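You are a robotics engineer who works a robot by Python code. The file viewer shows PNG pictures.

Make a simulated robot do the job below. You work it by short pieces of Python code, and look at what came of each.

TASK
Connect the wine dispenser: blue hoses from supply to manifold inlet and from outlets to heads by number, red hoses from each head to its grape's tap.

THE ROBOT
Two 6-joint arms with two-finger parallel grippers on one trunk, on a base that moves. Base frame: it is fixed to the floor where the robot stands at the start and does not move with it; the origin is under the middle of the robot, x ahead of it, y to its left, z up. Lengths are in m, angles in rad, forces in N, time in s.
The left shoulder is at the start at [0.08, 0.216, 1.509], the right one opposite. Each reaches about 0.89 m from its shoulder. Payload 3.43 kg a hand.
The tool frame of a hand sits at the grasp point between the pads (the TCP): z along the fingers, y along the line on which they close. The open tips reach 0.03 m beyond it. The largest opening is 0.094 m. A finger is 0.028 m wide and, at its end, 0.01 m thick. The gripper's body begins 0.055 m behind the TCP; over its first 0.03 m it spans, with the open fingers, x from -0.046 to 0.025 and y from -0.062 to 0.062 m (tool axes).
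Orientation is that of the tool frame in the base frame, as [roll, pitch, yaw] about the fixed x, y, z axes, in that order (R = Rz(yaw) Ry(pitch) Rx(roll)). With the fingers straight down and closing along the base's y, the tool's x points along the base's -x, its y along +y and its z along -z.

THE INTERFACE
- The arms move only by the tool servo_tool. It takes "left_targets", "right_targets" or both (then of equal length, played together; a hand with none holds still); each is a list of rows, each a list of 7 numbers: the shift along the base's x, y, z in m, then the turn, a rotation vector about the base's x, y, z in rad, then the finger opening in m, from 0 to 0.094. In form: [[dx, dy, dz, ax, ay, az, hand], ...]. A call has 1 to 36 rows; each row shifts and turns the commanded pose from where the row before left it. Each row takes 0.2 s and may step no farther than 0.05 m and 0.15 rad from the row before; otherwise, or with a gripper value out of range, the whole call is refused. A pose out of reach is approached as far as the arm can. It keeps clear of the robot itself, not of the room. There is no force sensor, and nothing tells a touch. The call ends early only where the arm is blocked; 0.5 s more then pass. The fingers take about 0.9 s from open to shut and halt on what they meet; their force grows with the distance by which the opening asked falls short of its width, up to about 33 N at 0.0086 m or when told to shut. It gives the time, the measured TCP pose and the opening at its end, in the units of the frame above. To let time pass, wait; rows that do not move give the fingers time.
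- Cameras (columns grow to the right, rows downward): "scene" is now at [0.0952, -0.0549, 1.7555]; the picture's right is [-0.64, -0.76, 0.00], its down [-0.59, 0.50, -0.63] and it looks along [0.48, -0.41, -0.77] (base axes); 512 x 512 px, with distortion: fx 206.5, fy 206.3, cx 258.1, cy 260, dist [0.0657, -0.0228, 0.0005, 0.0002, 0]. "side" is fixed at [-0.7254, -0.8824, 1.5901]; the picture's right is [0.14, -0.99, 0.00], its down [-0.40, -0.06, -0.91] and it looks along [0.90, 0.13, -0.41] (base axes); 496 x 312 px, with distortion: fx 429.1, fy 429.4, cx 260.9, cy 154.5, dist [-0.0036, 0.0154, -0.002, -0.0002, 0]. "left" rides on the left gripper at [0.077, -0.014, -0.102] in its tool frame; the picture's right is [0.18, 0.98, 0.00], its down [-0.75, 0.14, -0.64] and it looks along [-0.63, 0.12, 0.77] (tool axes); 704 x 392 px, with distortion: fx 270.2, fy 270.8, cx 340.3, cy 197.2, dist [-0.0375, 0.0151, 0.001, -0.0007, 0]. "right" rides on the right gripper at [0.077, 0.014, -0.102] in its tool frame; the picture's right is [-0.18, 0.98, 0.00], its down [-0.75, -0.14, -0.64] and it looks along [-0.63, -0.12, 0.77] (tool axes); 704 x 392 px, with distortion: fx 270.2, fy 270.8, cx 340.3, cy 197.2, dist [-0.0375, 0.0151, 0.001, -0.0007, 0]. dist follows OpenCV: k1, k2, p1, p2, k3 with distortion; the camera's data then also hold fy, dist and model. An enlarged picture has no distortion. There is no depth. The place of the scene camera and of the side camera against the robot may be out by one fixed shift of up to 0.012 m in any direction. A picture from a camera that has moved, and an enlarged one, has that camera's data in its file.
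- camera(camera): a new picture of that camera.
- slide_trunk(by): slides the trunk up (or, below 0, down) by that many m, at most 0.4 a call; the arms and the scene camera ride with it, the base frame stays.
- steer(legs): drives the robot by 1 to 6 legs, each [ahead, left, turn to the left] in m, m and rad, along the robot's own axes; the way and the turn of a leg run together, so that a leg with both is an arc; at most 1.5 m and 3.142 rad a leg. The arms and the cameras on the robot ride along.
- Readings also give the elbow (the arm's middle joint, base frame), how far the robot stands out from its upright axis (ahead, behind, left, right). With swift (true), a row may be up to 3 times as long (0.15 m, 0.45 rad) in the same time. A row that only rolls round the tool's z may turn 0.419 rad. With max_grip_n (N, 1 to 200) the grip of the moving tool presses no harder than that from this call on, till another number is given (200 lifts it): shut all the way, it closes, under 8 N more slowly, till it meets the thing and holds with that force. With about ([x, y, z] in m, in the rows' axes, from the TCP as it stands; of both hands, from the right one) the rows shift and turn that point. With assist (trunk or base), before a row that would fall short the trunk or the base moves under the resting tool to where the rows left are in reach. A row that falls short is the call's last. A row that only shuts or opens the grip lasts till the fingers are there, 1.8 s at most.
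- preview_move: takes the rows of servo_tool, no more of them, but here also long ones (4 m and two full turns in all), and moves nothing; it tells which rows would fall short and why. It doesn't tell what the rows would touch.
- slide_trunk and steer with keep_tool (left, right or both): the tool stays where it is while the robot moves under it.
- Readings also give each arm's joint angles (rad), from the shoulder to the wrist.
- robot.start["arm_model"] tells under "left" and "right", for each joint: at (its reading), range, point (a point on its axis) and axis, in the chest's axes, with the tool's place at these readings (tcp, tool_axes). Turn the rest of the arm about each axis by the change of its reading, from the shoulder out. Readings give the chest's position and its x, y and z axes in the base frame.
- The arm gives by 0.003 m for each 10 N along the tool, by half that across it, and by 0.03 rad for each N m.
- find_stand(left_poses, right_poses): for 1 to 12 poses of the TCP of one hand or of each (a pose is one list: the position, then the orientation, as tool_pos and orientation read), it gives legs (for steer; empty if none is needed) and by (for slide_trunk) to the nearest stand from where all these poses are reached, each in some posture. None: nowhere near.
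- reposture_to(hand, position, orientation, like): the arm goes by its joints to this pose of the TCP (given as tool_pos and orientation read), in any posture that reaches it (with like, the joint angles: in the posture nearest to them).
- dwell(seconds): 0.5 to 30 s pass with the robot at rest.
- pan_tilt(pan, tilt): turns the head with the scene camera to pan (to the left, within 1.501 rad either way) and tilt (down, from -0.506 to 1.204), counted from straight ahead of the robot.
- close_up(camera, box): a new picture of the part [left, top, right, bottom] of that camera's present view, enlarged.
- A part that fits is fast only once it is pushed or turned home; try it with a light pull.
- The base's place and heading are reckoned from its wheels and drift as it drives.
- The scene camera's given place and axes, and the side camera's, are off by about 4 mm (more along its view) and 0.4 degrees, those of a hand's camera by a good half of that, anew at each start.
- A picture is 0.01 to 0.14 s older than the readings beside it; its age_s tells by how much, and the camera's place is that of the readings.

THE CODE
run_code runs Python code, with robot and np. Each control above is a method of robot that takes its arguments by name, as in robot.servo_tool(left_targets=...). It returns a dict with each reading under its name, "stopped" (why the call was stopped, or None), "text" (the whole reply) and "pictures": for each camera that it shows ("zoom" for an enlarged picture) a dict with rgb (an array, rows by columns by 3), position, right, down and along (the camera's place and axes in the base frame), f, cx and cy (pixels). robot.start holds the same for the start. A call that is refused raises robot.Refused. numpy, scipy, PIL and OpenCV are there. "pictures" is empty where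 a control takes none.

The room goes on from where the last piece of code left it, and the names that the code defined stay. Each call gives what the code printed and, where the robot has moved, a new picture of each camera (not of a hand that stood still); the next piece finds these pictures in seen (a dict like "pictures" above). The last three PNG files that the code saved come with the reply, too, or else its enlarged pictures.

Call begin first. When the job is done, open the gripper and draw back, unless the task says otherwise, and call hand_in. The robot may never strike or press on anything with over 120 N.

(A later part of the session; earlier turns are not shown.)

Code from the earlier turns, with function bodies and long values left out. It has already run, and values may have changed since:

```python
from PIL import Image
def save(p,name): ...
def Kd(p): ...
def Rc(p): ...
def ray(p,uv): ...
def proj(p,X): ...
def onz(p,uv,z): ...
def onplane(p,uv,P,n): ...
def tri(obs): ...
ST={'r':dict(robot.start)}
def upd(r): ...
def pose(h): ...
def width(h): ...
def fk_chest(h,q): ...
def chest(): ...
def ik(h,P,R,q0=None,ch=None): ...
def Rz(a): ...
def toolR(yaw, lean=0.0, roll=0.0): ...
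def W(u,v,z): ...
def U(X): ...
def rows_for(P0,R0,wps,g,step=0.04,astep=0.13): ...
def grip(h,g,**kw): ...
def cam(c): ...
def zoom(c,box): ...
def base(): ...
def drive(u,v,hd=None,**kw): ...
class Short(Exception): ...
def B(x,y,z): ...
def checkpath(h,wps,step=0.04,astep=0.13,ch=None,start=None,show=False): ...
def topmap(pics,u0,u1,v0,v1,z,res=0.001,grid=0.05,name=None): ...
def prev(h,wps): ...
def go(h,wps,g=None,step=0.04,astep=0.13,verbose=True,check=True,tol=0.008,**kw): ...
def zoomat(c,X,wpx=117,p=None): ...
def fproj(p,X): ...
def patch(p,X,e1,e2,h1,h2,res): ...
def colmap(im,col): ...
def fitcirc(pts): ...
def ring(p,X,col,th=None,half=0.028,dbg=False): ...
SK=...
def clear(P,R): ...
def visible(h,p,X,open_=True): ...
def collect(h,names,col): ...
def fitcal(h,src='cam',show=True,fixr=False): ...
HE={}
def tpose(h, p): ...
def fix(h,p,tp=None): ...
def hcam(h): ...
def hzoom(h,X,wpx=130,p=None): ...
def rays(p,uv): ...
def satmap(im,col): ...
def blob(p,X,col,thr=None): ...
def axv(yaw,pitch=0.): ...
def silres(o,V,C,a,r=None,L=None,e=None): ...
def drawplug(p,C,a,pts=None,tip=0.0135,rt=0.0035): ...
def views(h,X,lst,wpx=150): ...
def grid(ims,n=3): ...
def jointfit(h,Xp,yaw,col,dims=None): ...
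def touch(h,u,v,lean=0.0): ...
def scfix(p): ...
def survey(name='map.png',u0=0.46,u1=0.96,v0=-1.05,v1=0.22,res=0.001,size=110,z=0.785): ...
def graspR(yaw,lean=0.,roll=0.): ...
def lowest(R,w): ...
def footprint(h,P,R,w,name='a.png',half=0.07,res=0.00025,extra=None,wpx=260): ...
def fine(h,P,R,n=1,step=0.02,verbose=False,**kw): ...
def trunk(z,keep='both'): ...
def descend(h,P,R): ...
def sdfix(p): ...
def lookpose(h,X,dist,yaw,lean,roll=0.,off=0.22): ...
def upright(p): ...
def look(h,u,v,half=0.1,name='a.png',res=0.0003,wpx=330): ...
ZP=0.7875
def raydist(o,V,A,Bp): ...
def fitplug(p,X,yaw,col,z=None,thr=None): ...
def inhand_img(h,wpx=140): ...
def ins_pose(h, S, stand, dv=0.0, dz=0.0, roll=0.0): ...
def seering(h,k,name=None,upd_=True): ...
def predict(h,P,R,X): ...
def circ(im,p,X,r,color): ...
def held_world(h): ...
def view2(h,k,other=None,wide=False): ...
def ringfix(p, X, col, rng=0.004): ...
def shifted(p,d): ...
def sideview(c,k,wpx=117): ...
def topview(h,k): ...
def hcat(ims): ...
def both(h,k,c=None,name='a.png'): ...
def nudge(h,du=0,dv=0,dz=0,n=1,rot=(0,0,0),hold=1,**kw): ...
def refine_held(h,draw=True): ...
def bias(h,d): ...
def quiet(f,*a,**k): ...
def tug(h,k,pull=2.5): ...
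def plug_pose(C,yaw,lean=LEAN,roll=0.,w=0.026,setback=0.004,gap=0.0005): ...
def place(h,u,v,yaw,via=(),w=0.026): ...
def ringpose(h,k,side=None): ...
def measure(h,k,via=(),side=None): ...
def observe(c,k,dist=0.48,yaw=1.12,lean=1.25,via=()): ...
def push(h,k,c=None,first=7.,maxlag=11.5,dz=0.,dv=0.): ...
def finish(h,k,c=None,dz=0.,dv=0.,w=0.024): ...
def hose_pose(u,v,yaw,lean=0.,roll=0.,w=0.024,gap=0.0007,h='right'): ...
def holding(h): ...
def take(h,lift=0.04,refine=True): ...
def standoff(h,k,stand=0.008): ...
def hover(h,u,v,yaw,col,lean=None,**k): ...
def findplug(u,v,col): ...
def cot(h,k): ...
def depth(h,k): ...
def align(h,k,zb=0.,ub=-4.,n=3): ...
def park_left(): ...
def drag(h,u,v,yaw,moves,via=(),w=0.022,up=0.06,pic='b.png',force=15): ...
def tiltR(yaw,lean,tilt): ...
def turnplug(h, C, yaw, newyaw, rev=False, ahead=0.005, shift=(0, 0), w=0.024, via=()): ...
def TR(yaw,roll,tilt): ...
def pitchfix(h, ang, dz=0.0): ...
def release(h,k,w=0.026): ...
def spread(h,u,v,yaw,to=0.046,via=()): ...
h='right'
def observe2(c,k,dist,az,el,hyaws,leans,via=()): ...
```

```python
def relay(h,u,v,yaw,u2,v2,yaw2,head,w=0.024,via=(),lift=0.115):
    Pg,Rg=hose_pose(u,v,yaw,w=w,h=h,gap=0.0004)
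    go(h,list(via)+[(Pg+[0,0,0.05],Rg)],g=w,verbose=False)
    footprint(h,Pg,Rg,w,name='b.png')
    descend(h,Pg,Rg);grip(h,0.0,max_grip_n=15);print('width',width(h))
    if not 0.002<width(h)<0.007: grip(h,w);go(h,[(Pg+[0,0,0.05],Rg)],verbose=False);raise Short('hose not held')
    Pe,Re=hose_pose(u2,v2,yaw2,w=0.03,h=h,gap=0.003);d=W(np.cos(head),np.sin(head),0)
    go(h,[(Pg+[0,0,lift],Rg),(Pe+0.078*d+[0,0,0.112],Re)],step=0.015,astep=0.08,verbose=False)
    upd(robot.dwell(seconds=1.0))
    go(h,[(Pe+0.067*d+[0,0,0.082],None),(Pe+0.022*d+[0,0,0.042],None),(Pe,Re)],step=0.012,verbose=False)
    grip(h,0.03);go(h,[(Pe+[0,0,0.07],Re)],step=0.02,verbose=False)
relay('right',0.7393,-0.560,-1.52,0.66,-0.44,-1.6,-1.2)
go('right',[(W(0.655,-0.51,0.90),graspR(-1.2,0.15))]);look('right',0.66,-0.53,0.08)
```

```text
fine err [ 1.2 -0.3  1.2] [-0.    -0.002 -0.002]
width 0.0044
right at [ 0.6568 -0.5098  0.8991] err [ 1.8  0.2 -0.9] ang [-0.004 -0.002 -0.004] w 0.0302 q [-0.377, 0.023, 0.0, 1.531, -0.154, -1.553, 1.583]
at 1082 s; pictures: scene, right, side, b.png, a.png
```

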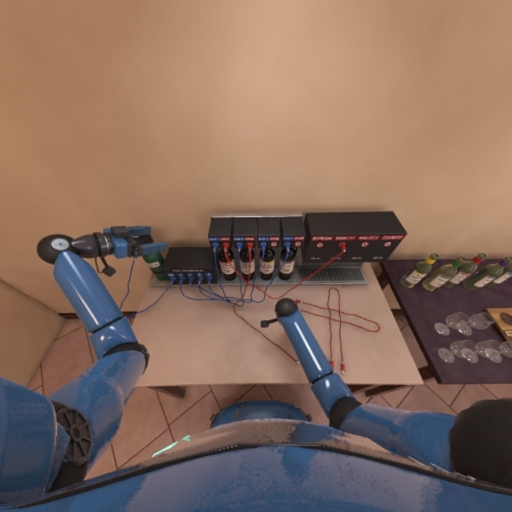

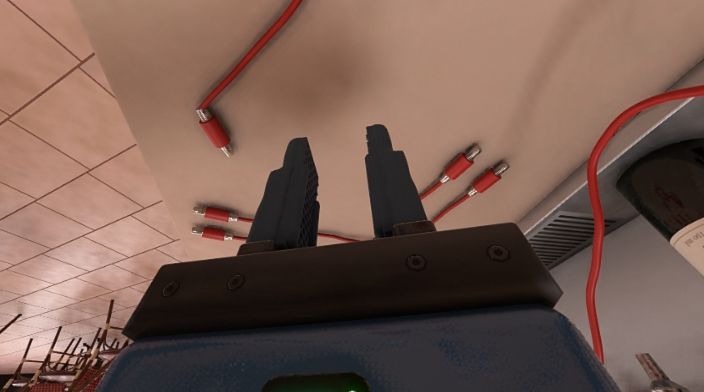

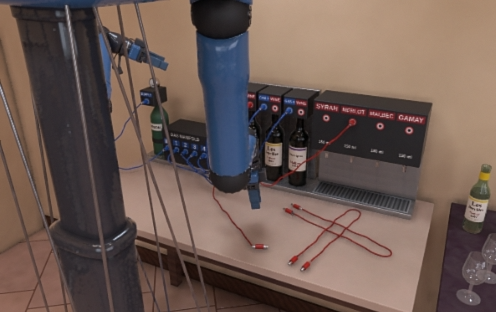

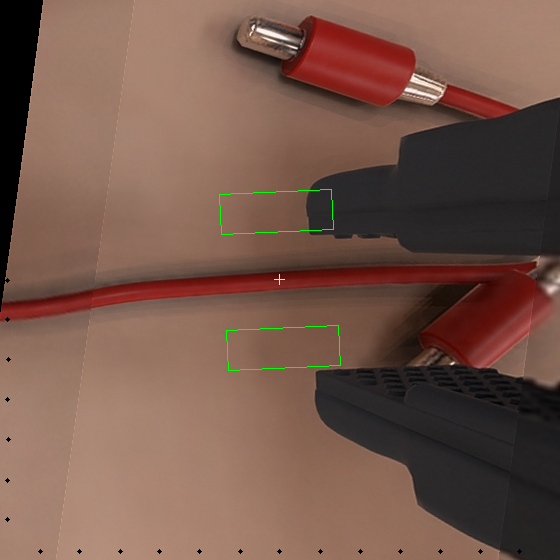

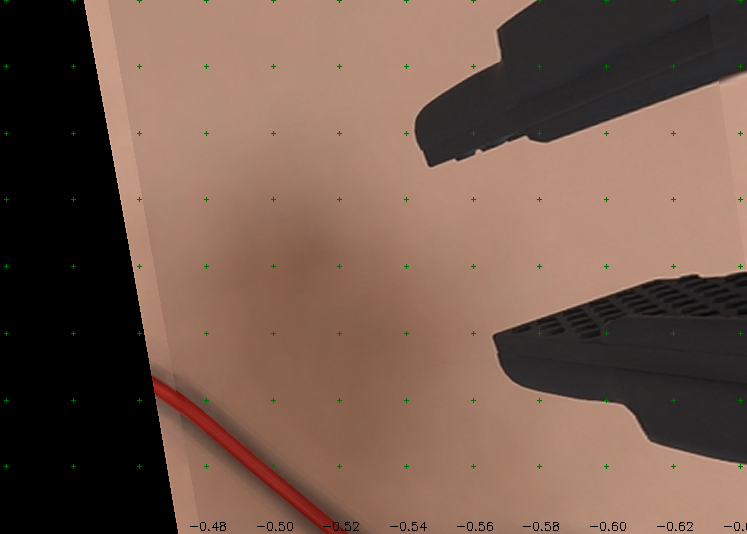

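```python
def frompx(h,c,t):
    p=hcam(h);out=[]
    for uv in(c,t):
        o,d=ray(p,uv);out.append(U(o+d*(ZP-o[2])/d[2]))
    a,b=out;m=(a+b)/2;yaw=np.arctan2(b[1]-a[1],b[0]-a[0]);print('plug guess',m,round(yaw,2));return m[0],m[1],yaw
u_,v_,y_=frompx('right',(201,111),(229,155))
hover('right',u_,v_,y_,'r')
```

```text
plug guess [ 0.5613 -0.5736  0.7875] -1.2
plug [ 0.561  -0.5711  0.7875] -1.191 med 0.088 reach None c [-0.0055 -0.      0.0259]
at 1083 s; pictures: scene, right, side, a.png
```

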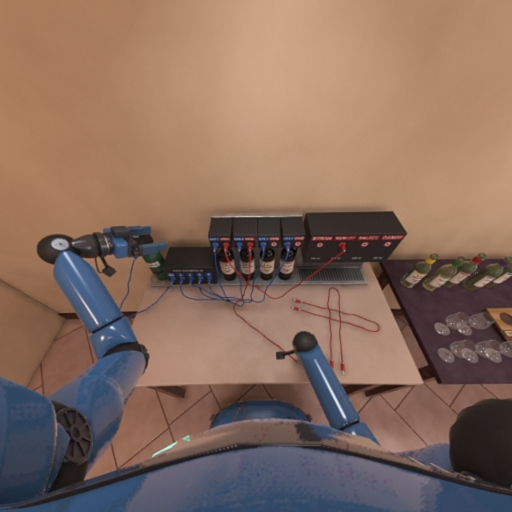

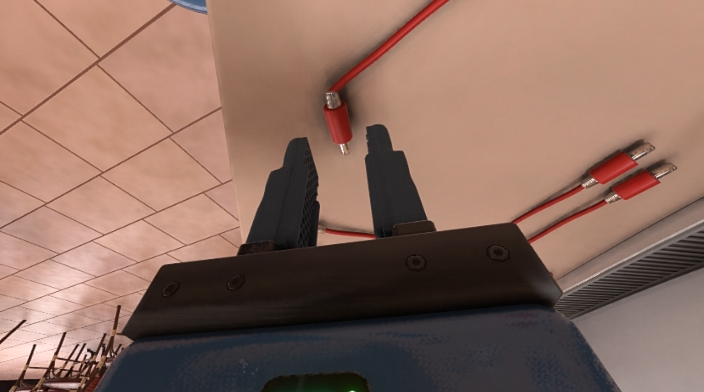

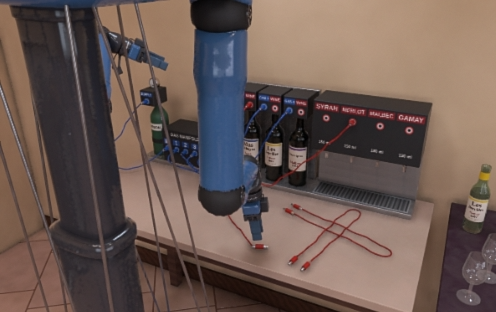

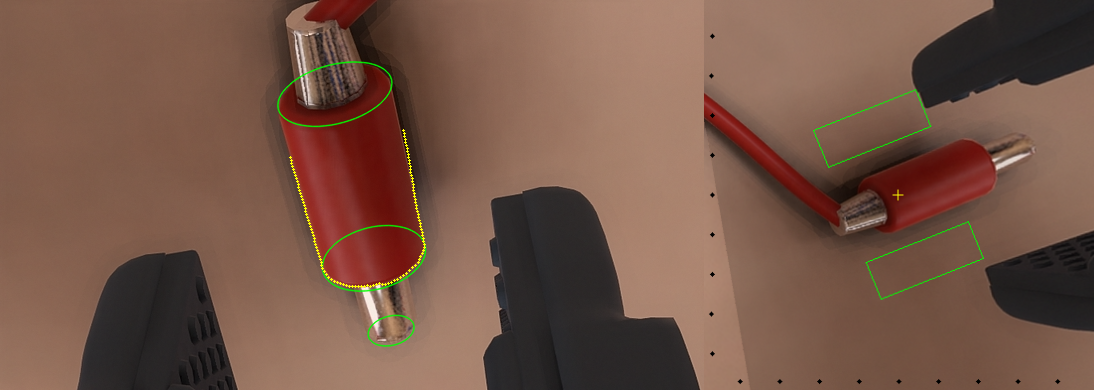

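```python
h='right';take(h)
k='Syrah';v=U(SK[k])[1]
wp=[(W(0.63,-0.59,0.93),graspR(-0.7,0.15)),(W(0.69,-0.62,1.02),tiltR(-0.3,0.15,0.15)),(W(0.72,-0.64,1.09),tiltR(0,0.15,0.25)),(W(0.79,v,1.17),graspR(0,0.5)),(W(0.84,v,1.15),graspR(0,0.3))]
t=prev(h,wp+[ins_pose(h,SK[k],0.03),ins_pose(h,SK[k],-0.022)]);print(t)
assert t is None
go(h,wp,step=0.03,astep=0.1)
standoff(h,k)
observe('left',k,dist=0.52,yaw=-1.12,lean=1.15,via=[(W(0.75,-0.12,1.25),graspR(-0.8,1.1))])
align(h,k,zb=-0.5)
both(h,k,'left')
```

```text
grasp err [-0.5  1.  -0.8]
width 0.0136 c [-0.0068  0.      0.0252] lean 0.147
held shift y,up mm 0.13 -0.8 res 0.03
held shift y,up mm -0.17 -0.06 res 0.04
None
right at [ 0.8409 -0.6471  1.1515] err [ 0.9 -0.5  1.5] ang [ 0.    -0.001  0.002] w 0.0135 q [0.073, 0.452, 0.0, 1.73, 0.024, -1.88, -0.066]
fine err [ 0.4 -1.  -0.7] [-0.004  0.004 -0.006]
observer [ 0.7567 -0.2939  1.2379] [0.098 0.401]
align (-7.8 -1.1 -0.9) (-3.9 0.6 0.5) (-3.8 -0.1 -0.1)
right ring shift [-0.  -0.1  0.9] score 24.5 tip-ring mm [-3.6 -0.1 -0.2]
left ring shift [ 0.  -0.3 -1.3] score 58.7
at 1098 s; pictures: scene, right, left, side, b.png, a.png
```

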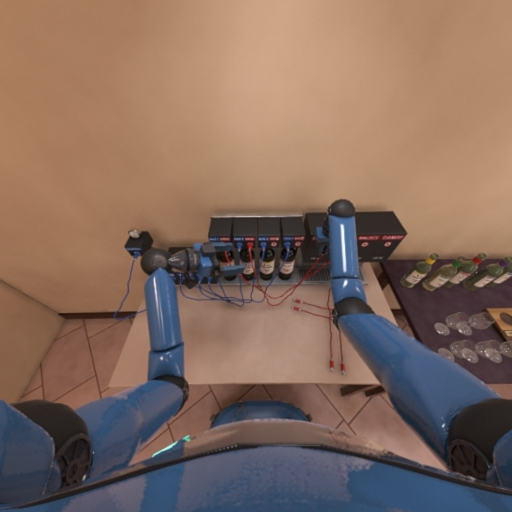

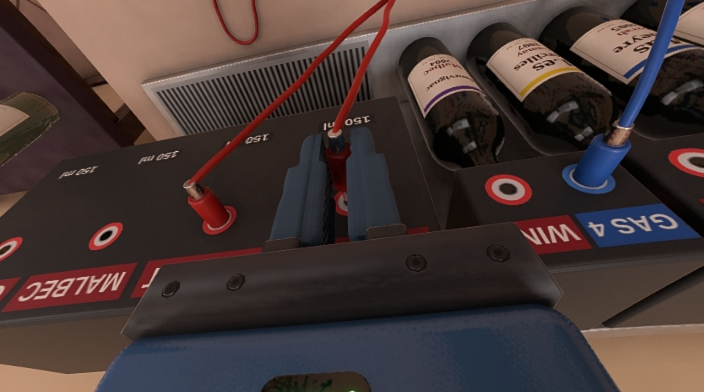

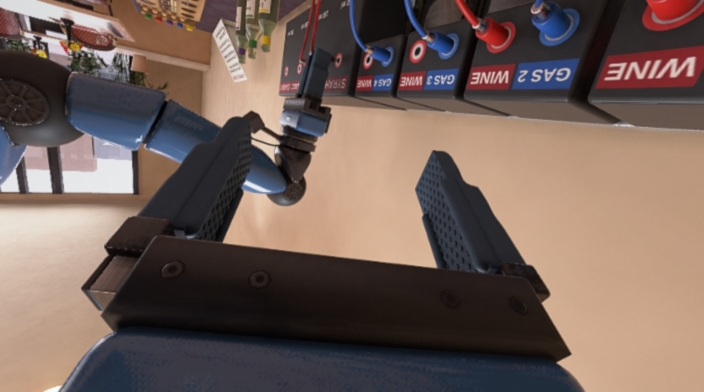

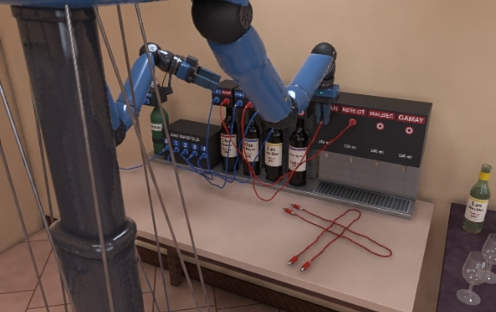

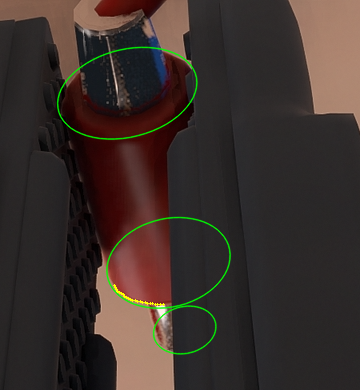

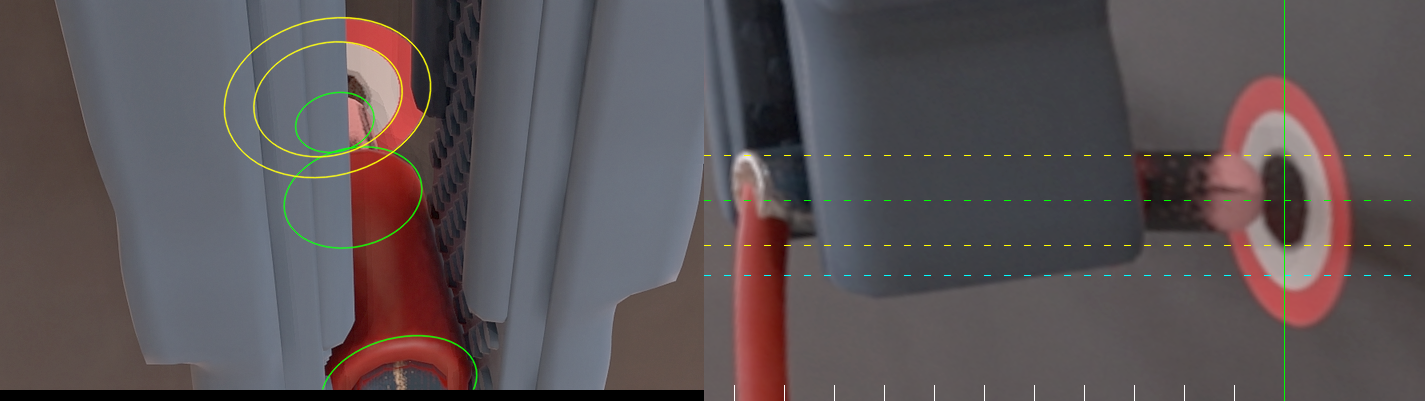

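```python
finish('right','Syrah','left',dz=-0.9)
go('left',[(W(0.68,-0.08,1.2),graspR(-0.5,0.9)),(W(0.60,0.08,1.05),graspR(0,0.5))])
go('right',[(W(0.76,-0.72,1.19),graspR(0,0.6)),(W(0.56,-0.97,1.10),graspR(0,0.7))])
survey(v0=-1.05,v1=-0.1,res=0.0008)
```

```text
7:0.9(lag 0.8) 12:3.6(lag 2.7) 16:7.1(lag 4.0) 19:7.9(lag 5.6) 22:12.5(lag 4.5) 24:12.6(lag 6.2) off [13.5 -0.2 -0.8] w 0.0135
tug: depth home 12.6 pulled 12.6 neutral 12.7
left at [0.6015 0.0797 1.0501] err [ 1.5 -0.3  0.1] ang [-0.002 -0.005  0.   ] w 0.0933 q [0.932, -0.054, 0.0, 2.023, 0.4, -1.642, -0.836]
right at [ 0.5589 -0.9685  1.1009] err [-1.1  1.5  0.9] ang [ 0.     0.002 -0.004] w 0.0234 q [1.244, 0.106, 0.0, 1.927, 0.663, -1.728, -1.031]
at 1114 s; pictures: scene, right, left, side, a.png, map.png
```

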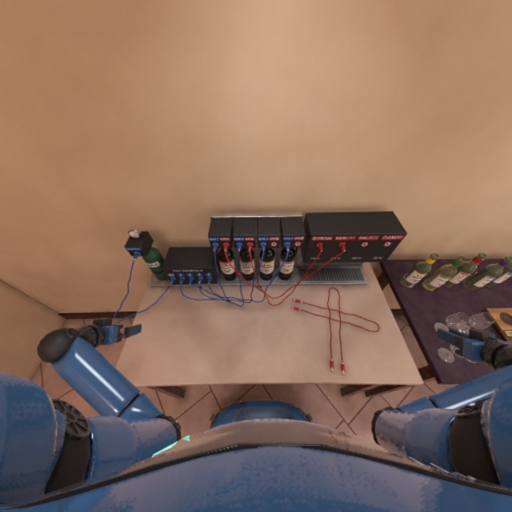

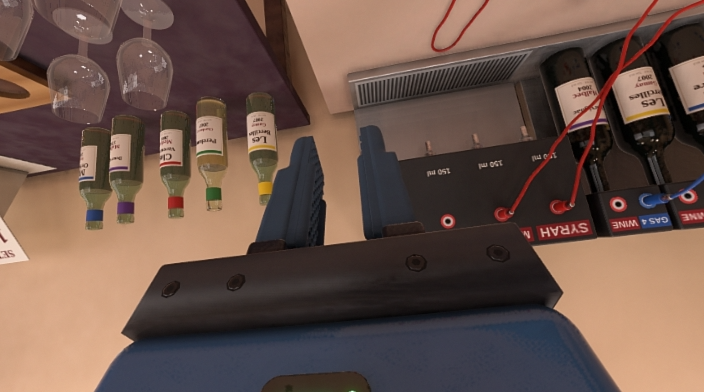

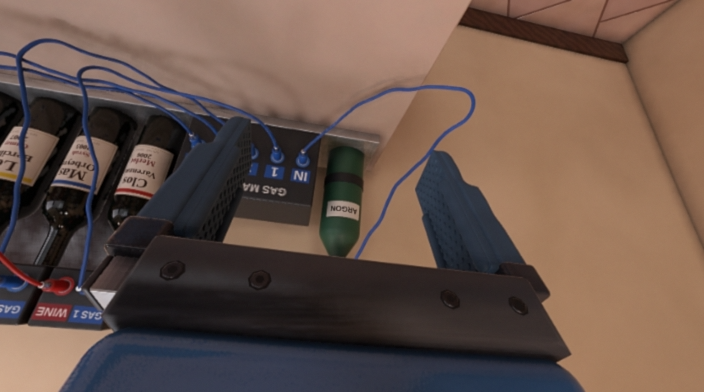

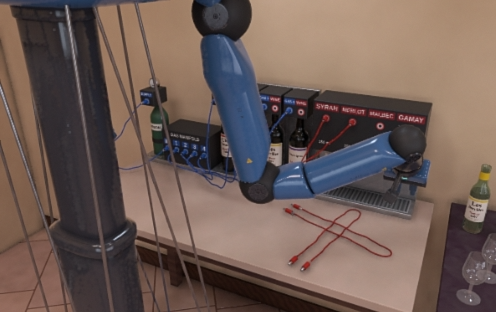

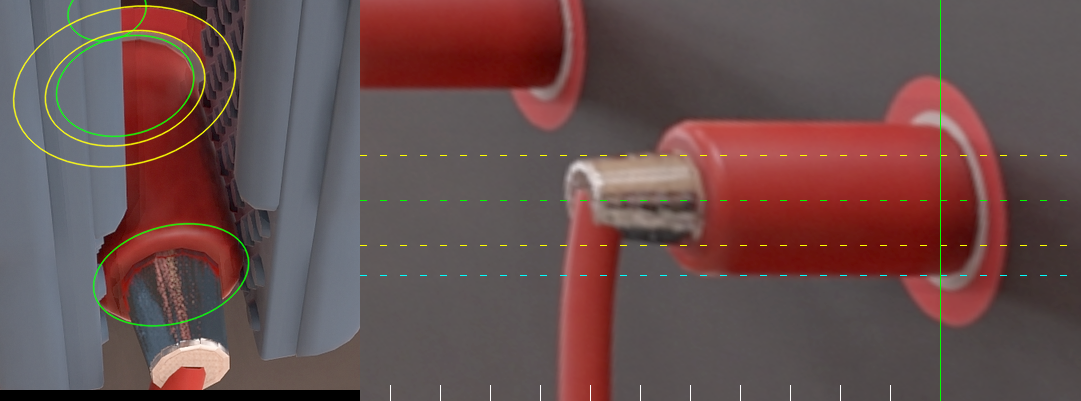

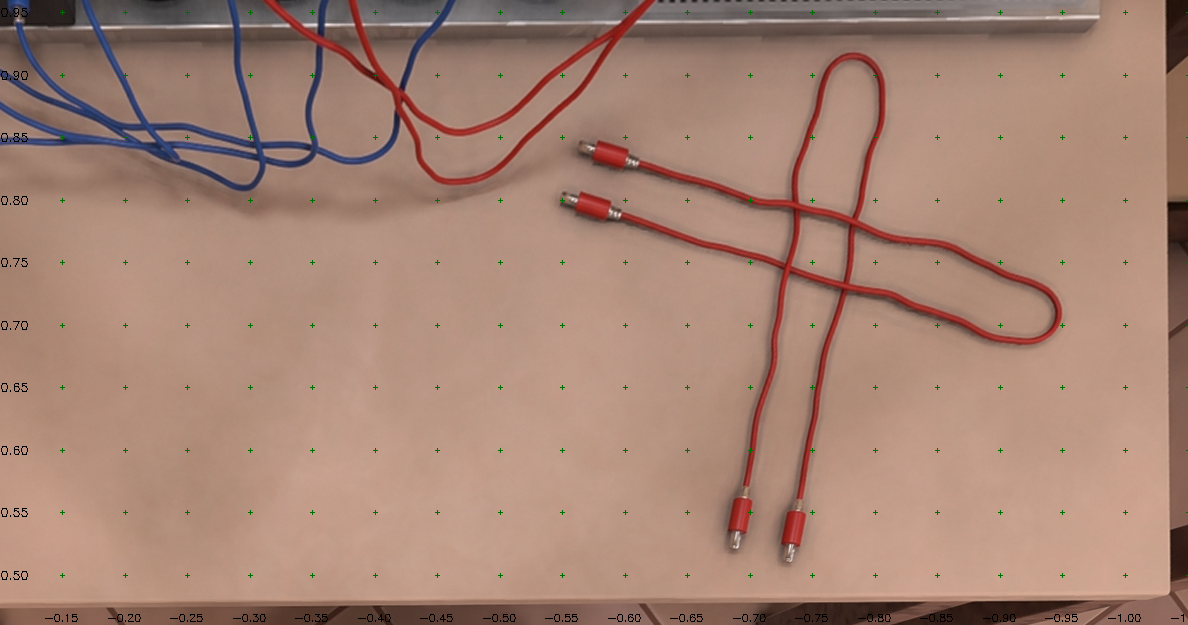

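```python
h='right'
def HR(az,tilt): return Rz(az)@TR(np.pi/2,0,tilt)
Pg,Rg=hose_pose(0.711,-0.945,0.0,w=0.03,h=h,gap=0.0004)
pre=[(W(0.68,-0.95,0.98),graspR(0,0.2)),(Pg+[0,0,0.05],Rg)]
up=[(W(0.715,-0.93,0.90),TR(0.2,0,0)),(W(0.72,-0.87,1.02),TR(0.7,0,0.25)),(W(0.73,-0.81,1.14),TR(1.2,0,0.65)),(W(0.73,-0.78,1.29),TR(1.57,0,1.1))]
mv=[(W(0.70,-0.66,1.27),HR(0.8,1.1)),(W(0.66,-0.58,1.21),HR(1.5,1.05))]
Pe,Re=hose_pose(0.665,-0.17,np.pi,w=0.03,h=h,gap=0.003)
dn=[(W(0.66,-0.49,1.14),HR(1.57,0.95)),(W(0.66,-0.30,0.97),HR(1.57,0.6)),(W(0.665,-0.20,0.87),HR(1.57,0.2)),(Pe,Re)]
print(prev(h,pre+[(Pg,Rg)]+up));print(prev(h,pre+[(Pg,Rg)]+up+mv+dn))
```

```text
right hand would fall short: row 2, 3 (row 2: the arm is stretched; short by 0.003 m and 0.0 rad; another posture of the arm reaches the last pose; with assist the robot looks for a place from which the rows are in reach)
right hand would fall short: row 2, 3, 9, 10, 13 (row 2: the arm is stretched; short by 0.003 m and 0.0 rad; the last pose is in reach with the trunk moved by -0.25 m; with assist the robot looks for a place from which the rows are in reach)
at 1114 s; pictures: scene, side
```

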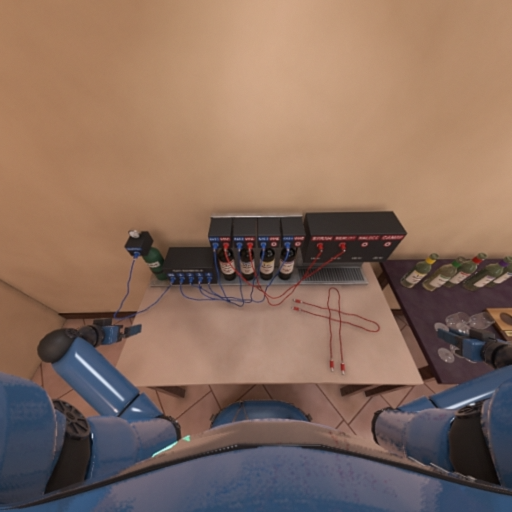

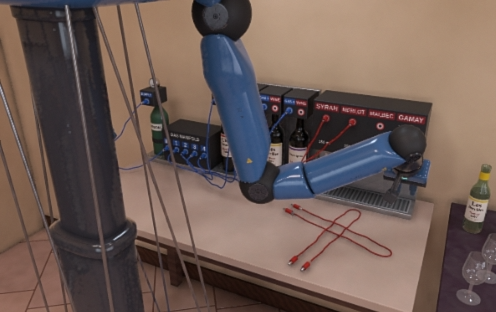

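```python
go(h,[(W(0.68,-0.95,0.98),graspR(0,0.2))],g=0.03)
trunk(1.45)
print(prev(h,[(Pg+[0,0,0.05],Rg),(Pg,Rg)]+up))
go(h,[(Pg+[0,0,0.05],Rg)],g=0.03)
footprint(h,Pg,Rg,0.03,name='a.png')
```

```text
right at [ 0.6844 -0.953   0.9776] err [ 4.4 -3.  -2.4] ang [-0.003 -0.     0.003] w 0.0293 q [0.791, 0.344, 0.0, 1.353, 0.143, -1.553, -0.789]
chest 1.4527 [0.6023 0.0799 1.0522] [ 0.6833 -0.9524  0.9788]
None
right at [ 0.7105 -0.9439  0.8597] err [-0.5  1.1 -0.7] ang [ 0.002 -0.001 -0.006] w 0.0293 q [0.688, 0.539, 0.0, 0.843, 0.002, -1.386, -0.688]
at 1119 s; pictures: scene, right, side, a.png
```

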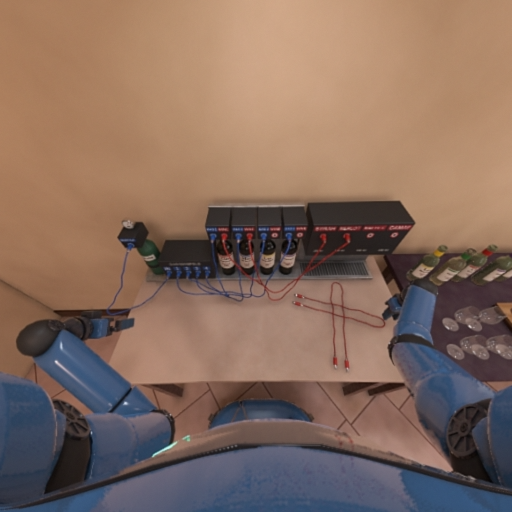

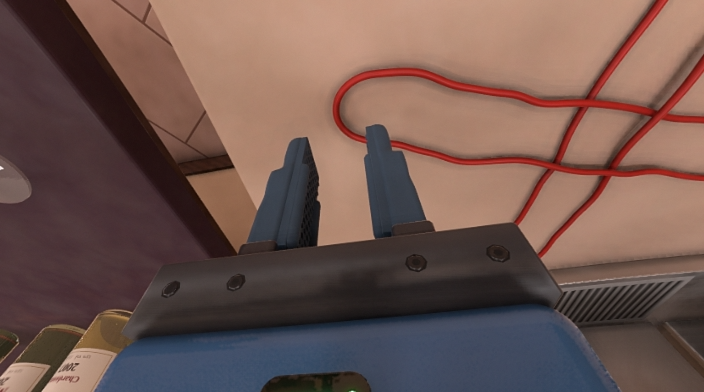

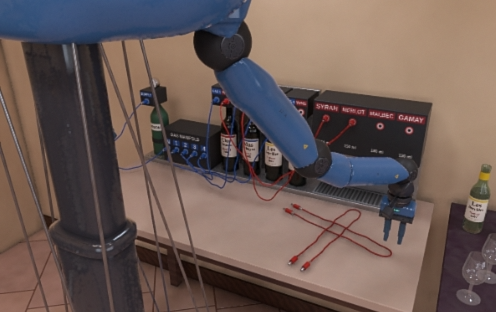

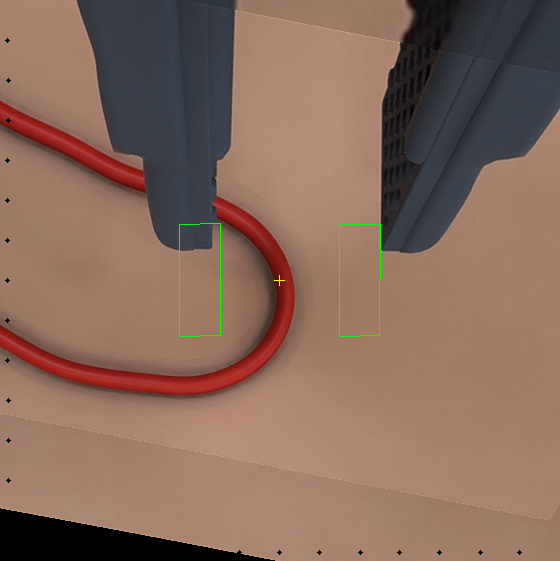

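```python
Pg,Rg=hose_pose(0.7065,-0.945,0.0,w=0.03,h=h,gap=0.0004)
descend(h,Pg,Rg);grip(h,0.0,max_grip_n=15);print(width(h));assert 0.002<width(h)<0.008
go(h,up,step=0.015,astep=0.08)
z=zoomat('side',W(0.72,-0.72,0.88),170);Image.fromarray(z['rgb']).save('a.png')
```

```text
fine err [-1.2 -0.5  0.5] [-0.006  0.002 -0.004]
0.0035
right at [ 0.7299 -0.7791  1.2897] err [-0.1  0.9 -0.3] ang [-0.001  0.006  0.001] w 0.0042 q [0.604, 0.26, 0.0, 2.461, 0.536, -1.693, -1.808]
at 1131 s; pictures: scene, right, side, a.png
```

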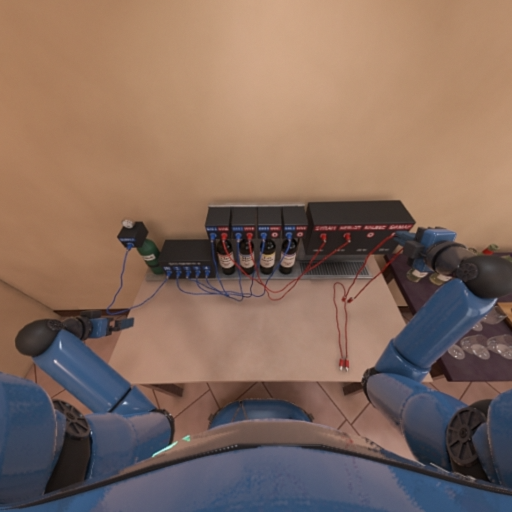

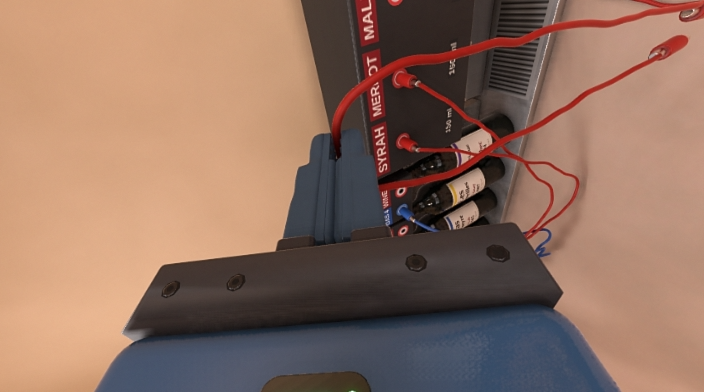

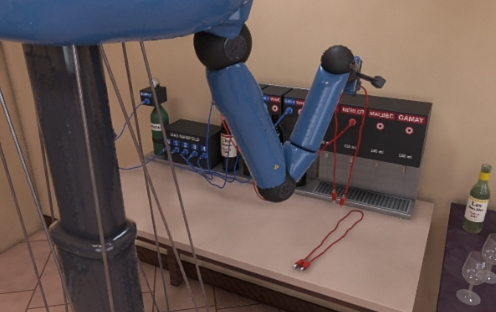

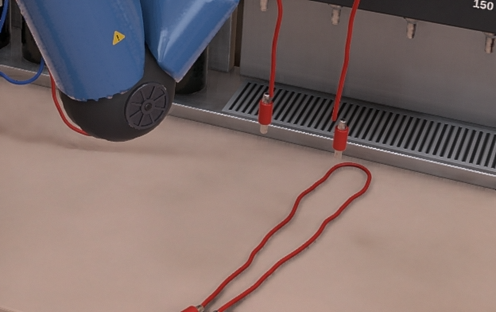

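```python
trunk(1.509)
for az,t0,uu,vend in[(1.2,1.0,0.67,-0.22),(1.2,0.8,0.67,-0.22),(1.0,0.9,0.68,-0.24),(1.4,0.7,0.68,-0.24),(0.9,0.9,0.70,-0.26)]:
    mv=[(W(0.71,-0.68,1.27),HR(0.6,1.0)),(W(uu,-0.60,1.21),HR(az,t0))]
    Pe,Re=hose_pose(uu-0.02,vend,np.pi,roll=-0.0,w=0.03,h=h,gap=0.003)
    dn=[(W(uu,-0.51,1.14),HR(az+0.1,t0-0.1)),(W(uu-0.01,-0.33,0.97),HR(1.5,0.6)),(W(uu-0.02,vend-0.02,0.87),HR(1.57,0.2)),(Pe,Re)]
    t=prev(h,mv+dn);print(az,t0,uu,vend,t)
    if t is None: break
```

```text
chest 1.508 [0.6017 0.0792 1.0512] [ 0.7306 -0.7788  1.2894]
1.2 1.0 0.67 -0.22 right hand would fall short: row 6 (row 6: the arm is stretched; short by 0.026 m and 0.087 rad; the last pose is in reach with the trunk moved by -0.15 m; with assist the robot looks for a place from which the rows are in reach)
1.2 0.8 0.67 -0.22 right hand would fall short: row 2, 3, 6 (row 2: joint 5 at its end (1 is at the shoulder); short by 0.029 m and 0.175 rad; the last pose is in reach with the trunk moved by -0.15 m; with assist the robot looks for a place from which the rows are in reach)
1.0 0.9 0.68 -0.24 right hand would fall short: row 6 (row 6: the arm is stretched; short by 0.02 m and 0.07 rad; the last pose is in reach with the trunk moved by -0.15 m; with assist the robot looks for a place from which the rows are in reach)
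1.4 0.7 0.68 -0.24 right hand would fall short: row 2, 3, 6 (row 2: joint 5 at its end (1 is at the shoulder); short by 0.051 m and 0.436 rad; the last pose is in reach with the trunk moved by -0.15 m; with assist the robot looks for a place from which the rows are in reach)
0.9 0.9 0.7 -0.26 right hand would fall short: row 6 (row 6: the arm is stretched; short by 0.021 m and 0.07 rad; the last pose is in reach with the trunk moved by -0.15 m; with assist the robot looks for a place from which the rows are in reach)
at 1136 s; pictures: scene, side
```

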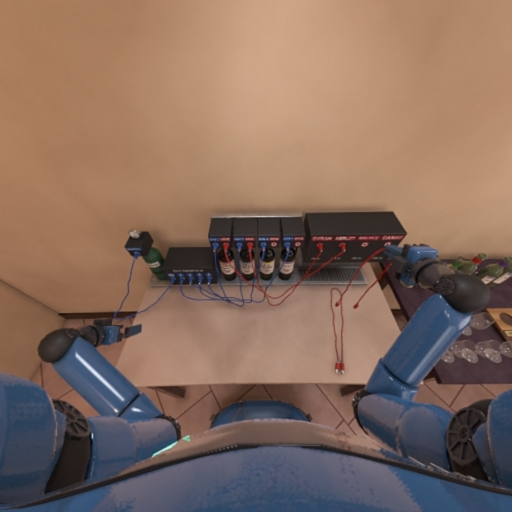

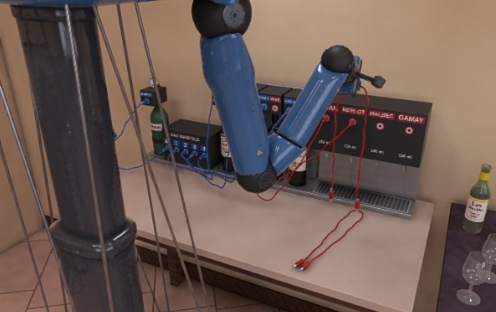

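```python
az,t0,uu=1.3,1.05,0.67
mv=[(W(0.71,-0.68,1.27),HR(0.6,1.05)),(W(uu,-0.60,1.215),HR(az,t0))]
dn=[(W(uu,-0.51,1.145),HR(az+0.1,t0-0.1)),(W(uu-0.005,-0.33,0.97),HR(1.5,0.65)),(W(0.66,-0.235,0.87),HR(1.57,0.45)),(W(0.66,-0.215,0.820),HR(1.57,0.38))]
t=prev(h,mv+dn);print(t);assert t is None
go(h,mv,step=0.015,astep=0.06);upd(robot.dwell(seconds=3.0))
go(h,dn,step=0.02,astep=0.08)
grip(h,0.022)
go(h,[(W(0.66,-0.24,0.89),HR(1.57,0.38))],step=0.02)
go(h,[(W(0.66,-0.45,0.93),graspR(1.9,0.1)),(W(0.68,-0.70,0.98),graspR(0.7,0.2)),(W(0.56,-0.97,1.10),graspR(0,0.7))])
survey(v0=-1.05,v1=-0.1,res=0.0008)
```

```text
right hand would fall short: row 6 (row 6: the arm is stretched; short by 0.004 m and 0.0 rad; the last pose is in reach with the trunk moved by -0.1 m; with assist the robot looks for a place from which the rows are in reach)
Traceback (most recent call last):
  File "code151", line 4, in <module>
    t=prev(h,mv+dn);print(t);assert t is None
                                    ^^^^^^^^^
AssertionError
at 1139 s; pictures: scene, side
```

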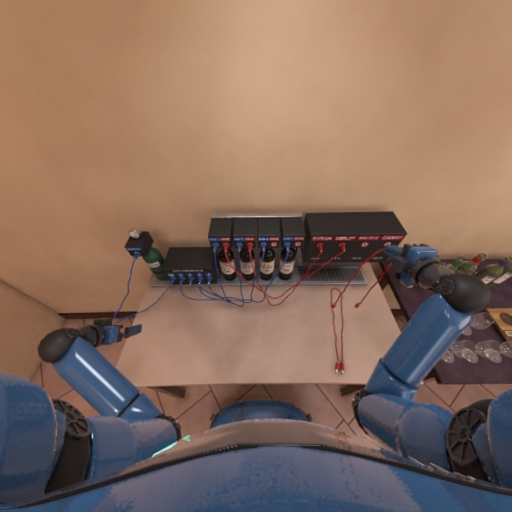

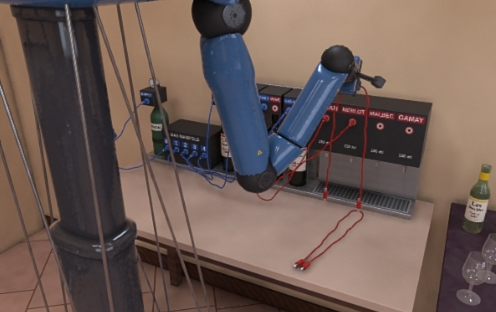

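```python
dn=[(W(uu,-0.51,1.145),HR(az+0.1,t0-0.1)),(W(uu-0.005,-0.33,0.97),HR(1.5,0.65)),(W(0.65,-0.25,0.87),HR(1.57,0.45)),(W(0.645,-0.24,0.820),HR(1.57,0.38))]
t=prev(h,mv+dn);print(t);assert t is None
go(h,mv,step=0.015,astep=0.06);upd(robot.dwell(seconds=3.0))
go(h,dn,step=0.02,astep=0.08)
grip(h,0.022)
go(h,[(W(0.645,-0.265,0.89),HR(1.57,0.38))],step=0.02)
go(h,[(W(0.66,-0.45,0.93),graspR(1.9,0.1)),(W(0.68,-0.70,0.98),graspR(0.7,0.2)),(W(0.56,-0.97,1.10),graspR(0,0.7))])
survey(v0=-1.05,v1=-0.1,res=0.0008)
```

```text
None
right at [ 0.6716 -0.5988  1.2138] err [ 1.6  1.2 -1.2] ang [ 0.004 -0.004 -0.002] w 0.0042 q [0.463, 0.113, 0.0, 2.114, 1.243, -2.014, -2.613]
right at [ 0.6439 -0.2402  0.8201] err [-1.1 -0.2  0.1] ang [-0.003  0.004  0.006] w 0.0042 q [-0.724, 0.443, 0.0, 0.62, 0.382, -0.848, -2.646]
right at [ 0.6422 -0.2653  0.889 ] err [-2.8 -0.3 -1. ] ang [-0.001  0.004 -0.004] w 0.0222 q [-0.682, 0.244, 0.0, 1.171, 0.312, -1.187, -2.539]
right at [ 0.5631 -0.9703  1.1013] err [ 3.1 -0.3  1.3] ang [ 0.002 -0.002  0.003] w 0.0222 q [1.236, 0.11, 0.0, 1.911, 0.663, -1.716, -1.035]
at 1167 s; pictures: scene, right, side, map.png
```

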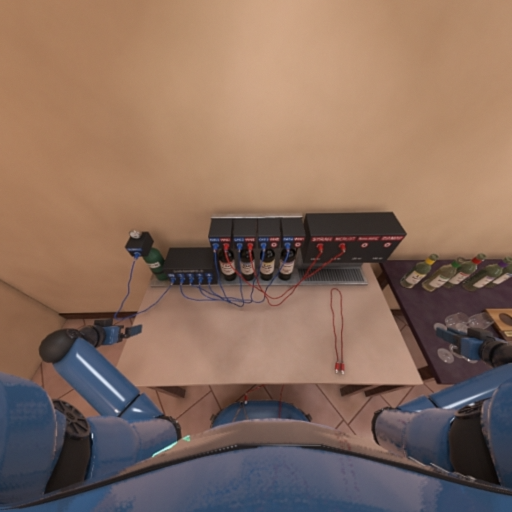

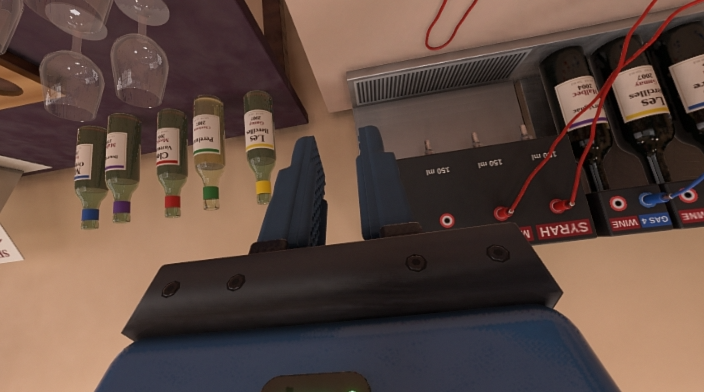

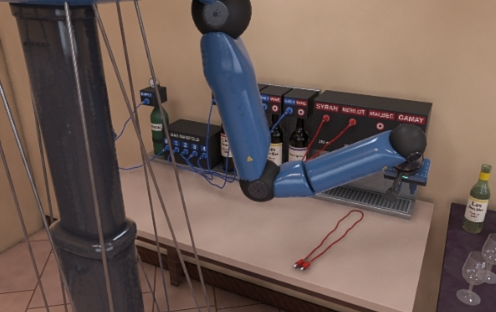

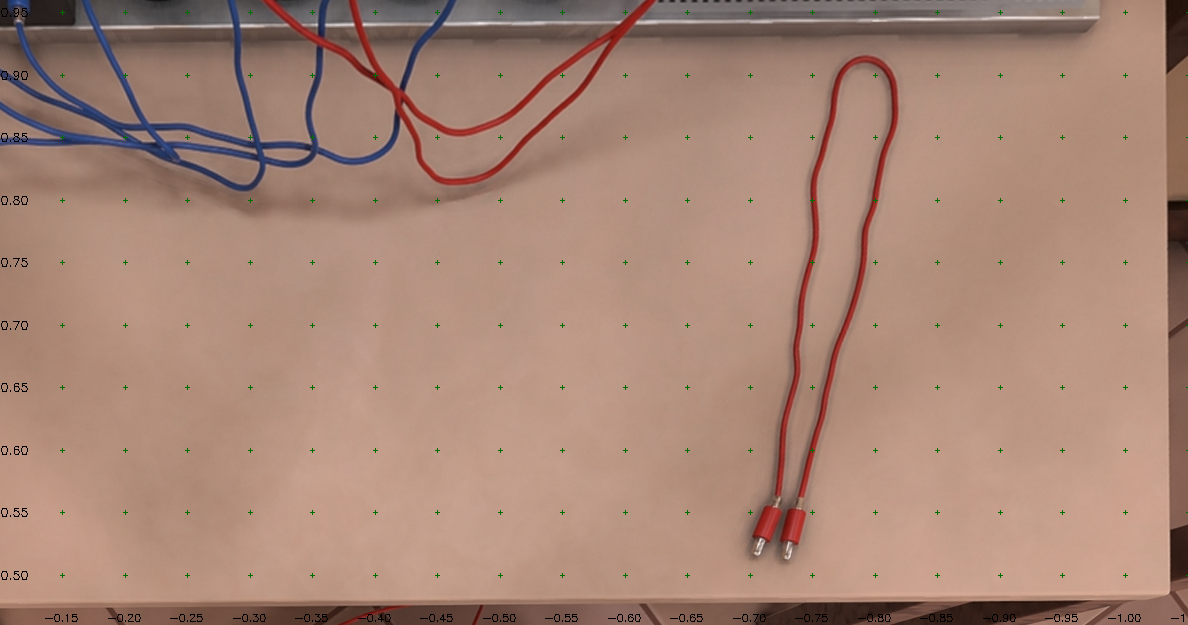

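```python
z=zoom('scene',[200,360,330,440]);Image.fromarray(z['rgb']).save('a.png')
print(ST['r']['text'])
print({k:v for k,v in robot.start.items() if k not in('pictures','arm_model','text')})
```

```text
clock: 1166.4
left_tool_pos: [0.5974, -0.1091, 1.0504]
left_orientation: [3.14, 0.505, 2.829]
left_gripper_width: 0.0933
left_joint angles: [0.932, -0.058, 0.0, 2.012, 0.398, -1.632, -0.841]
left_elbow: [0.251, -0.2573, 1.1465]
right_tool_pos: [0.237, -1.0966, 1.1013]
right_orientation: [3.139, 0.701, 2.83]
right_gripper_width: 0.0222
right_joint angles: [1.236, 0.11, 0.0, 1.911, 0.663, -1.716, -1.035]
right_elbow: [0.1064, -0.7537, 1.1525]
right joints allow a turn about the tool's z of: [4.014, -1.92]
trunk travel left (down, up): [-0.84, 0.0]
robot x, y, heading: [0.0957, -0.4476, -0.318]
stands out: [0.4, 0.366, 0.539, 0.625]
chest position: [0.0942, -0.4474, 1.5087]
chest axes: [[0.9507, -0.3103, -0.0002], [0.3103, 0.9507, -0.0001], [0.0003, 0.0, 1.0]]
head pan, tilt: [0.002, 0.901]
{'stopped': None, 'clock': 0.0, 'left_tool_pos': [0.6259, -0.122, 1.2689], 'left_orientation': [-3.141, 0.002, -3.141], 'left_gripper_width': 0.0943, 'left_joint angles': [-0.553, 1.089, 0.0, 0.918, 0.0, -2.007, 0.553], 'left_elbow': [0.3697, 0.0375, 1.3712], 'right_tool_pos': [0.3364, -0.3937, 0.9993], 'right_orientation': [-3.141, 0.0, -3.14], 'right_gripper_width': 0.0941, 'right_joint angles': [0.609, -0.108, 0.0, 1.986, 0.0, -1.878, -0.609], 'right_elbow': [0.0781, -0.211, 1.1435], 'trunk travel left (down, up)': [-0.84, 0.0], 'robot x, y, heading': [-0.0014, -0.0034, 0.003], 'stands out': [0.68, 0.332, 0.312, 0.456], 'chest position': [0.0009, -0.0006, 1.509], 'chest axes': [[1.0, 0.0, -0.0002], [0.0, 1.0, 0.0001], [0.0002, -0.0001, 1.0]], 'head pan, tilt': [-0.702, 0.885]}
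at 1167 s; pictures: a.png
```

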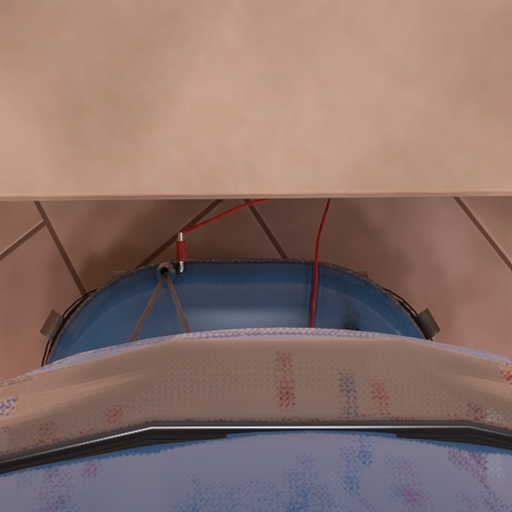

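```python
h='right'
X=W(0.47,-0.42,0.15)
for cp,yaw in[((0.36,-0.98,0.92),1.35),((0.40,-1.0,0.95),1.4),((0.30,-1.0,0.95),1.3)]:
    cp=W(*cp);d=U(X-cp);el=np.arctan2(np.hypot(d[0],d[1]),-d[2]);R=graspR(yaw,el-0.35);P=cp-R@HE[h]['mt']
    t=prev(h,[(W(0.50,-1.0,1.0),graspR(0.6,0.4)),(P,R)]);print(U(P),round(el,2),t)
    if t is None: break
if t is None:
    go(h,[(W(0.50,-1.0,1.0),graspR(0.6,0.4)),(P,R)],g=0.094)
    Image.fromarray(hzoom(h,X,260)['rgb'][::-1,::-1]).save('a.png')
```

```text
[ 0.397  -0.8831  0.8438] 0.64 None
right at [ 0.3937 -0.8826  0.8456] err [-3.3  0.5  1.8] ang [-0.007 -0.006 -0.001] w 0.0939 q [1.349, -0.012, 0.0, 1.37, 0.127, -1.613, -2.712]
at 1170 s; pictures: scene, right, side, a.png
```

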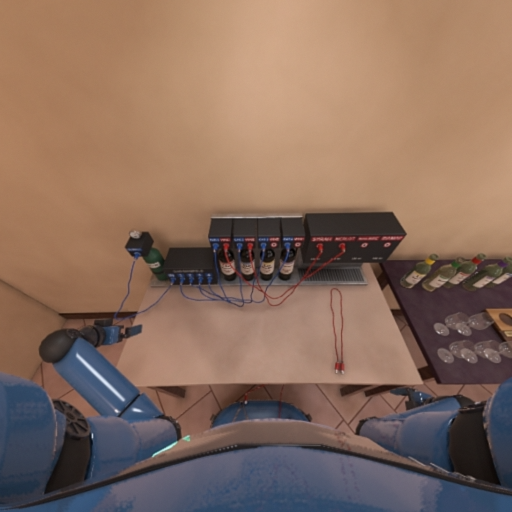

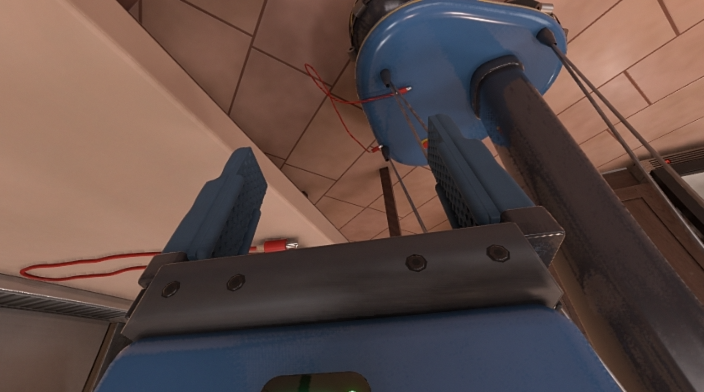

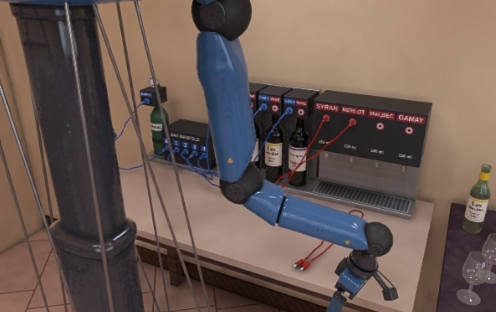

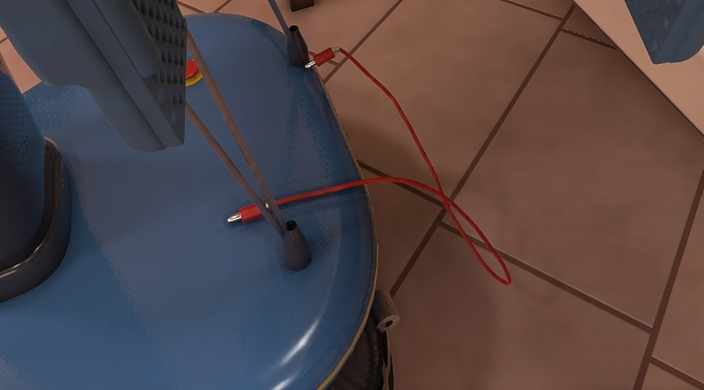

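```python
go(h,[(W(0.44,-0.95,0.96),graspR(0.9,0.3)),(W(0.62,-0.82,0.95),graspR(0.3,0.1))],g=0.02)
Pg,Rg=hose_pose(0.665,-0.737,-0.06,w=0.018,h=h,gap=0.0004)
go(h,[(Pg+[0,0,0.05],Rg)],g=0.018)
footprint(h,Pg,Rg,0.018,name='a.png')
```

```text
right at [ 0.6244 -0.8173  0.9447] err [ 4.4  2.7 -5.3] ang [ 0.004 -0.    -0.002] w 0.0402 q [0.62, 0.024, 0.0, 1.672, 0.082, -1.639, -0.911]
right at [ 0.6633 -0.7381  0.8633] err [-1.7 -1.1  2.9] ang [-0.003  0.    -0.002] w 0.0184 q [0.339, 0.087, 0.0, 1.333, -0.002, -1.419, -0.278]
at 1174 s; pictures: scene, right, side, a.png
```

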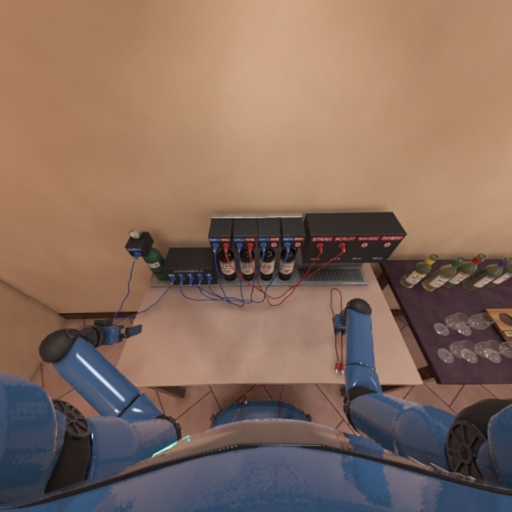

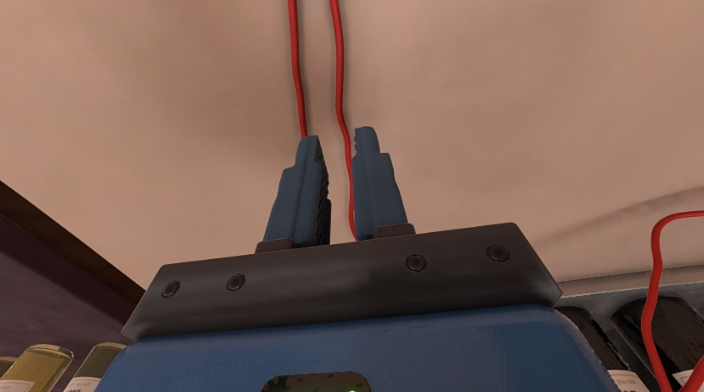

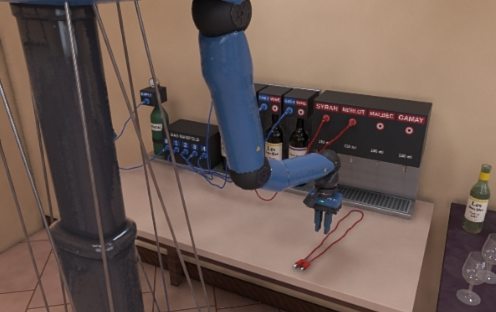

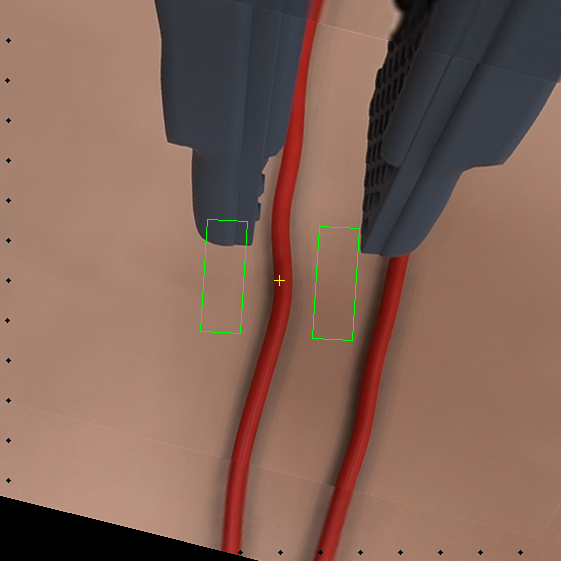

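```python
drag(h,0.665,-0.7365,-0.10,[(0.004,0.015,0.001,-0.05),(0.010,0.04,0.001,-0.15)],w=0.018,pic=None)
go(h,[(W(0.62,-0.72,0.90),graspR(-1.4,0.1)),(W(0.56,-0.73,0.89),graspR(-2.4,0.15)),(W(0.545,-0.735,0.88),graspR(-3.1,0.15))],g=0.03)
look(h,0.55,-0.70,0.08)
```

```text
fine err [0.1 0.6 1.6] [-0.002 -0.002  0.004]
width 0.0039
right at [ 0.5441 -0.7349  0.8806] err [-0.9  0.1  0.6] ang [-0.003 -0.001  0.001] w 0.0302 q [0.422, -0.157, 0.0, 1.648, -0.068, -1.621, 2.676]
at 1186 s; pictures: scene, right, side, a.png
```

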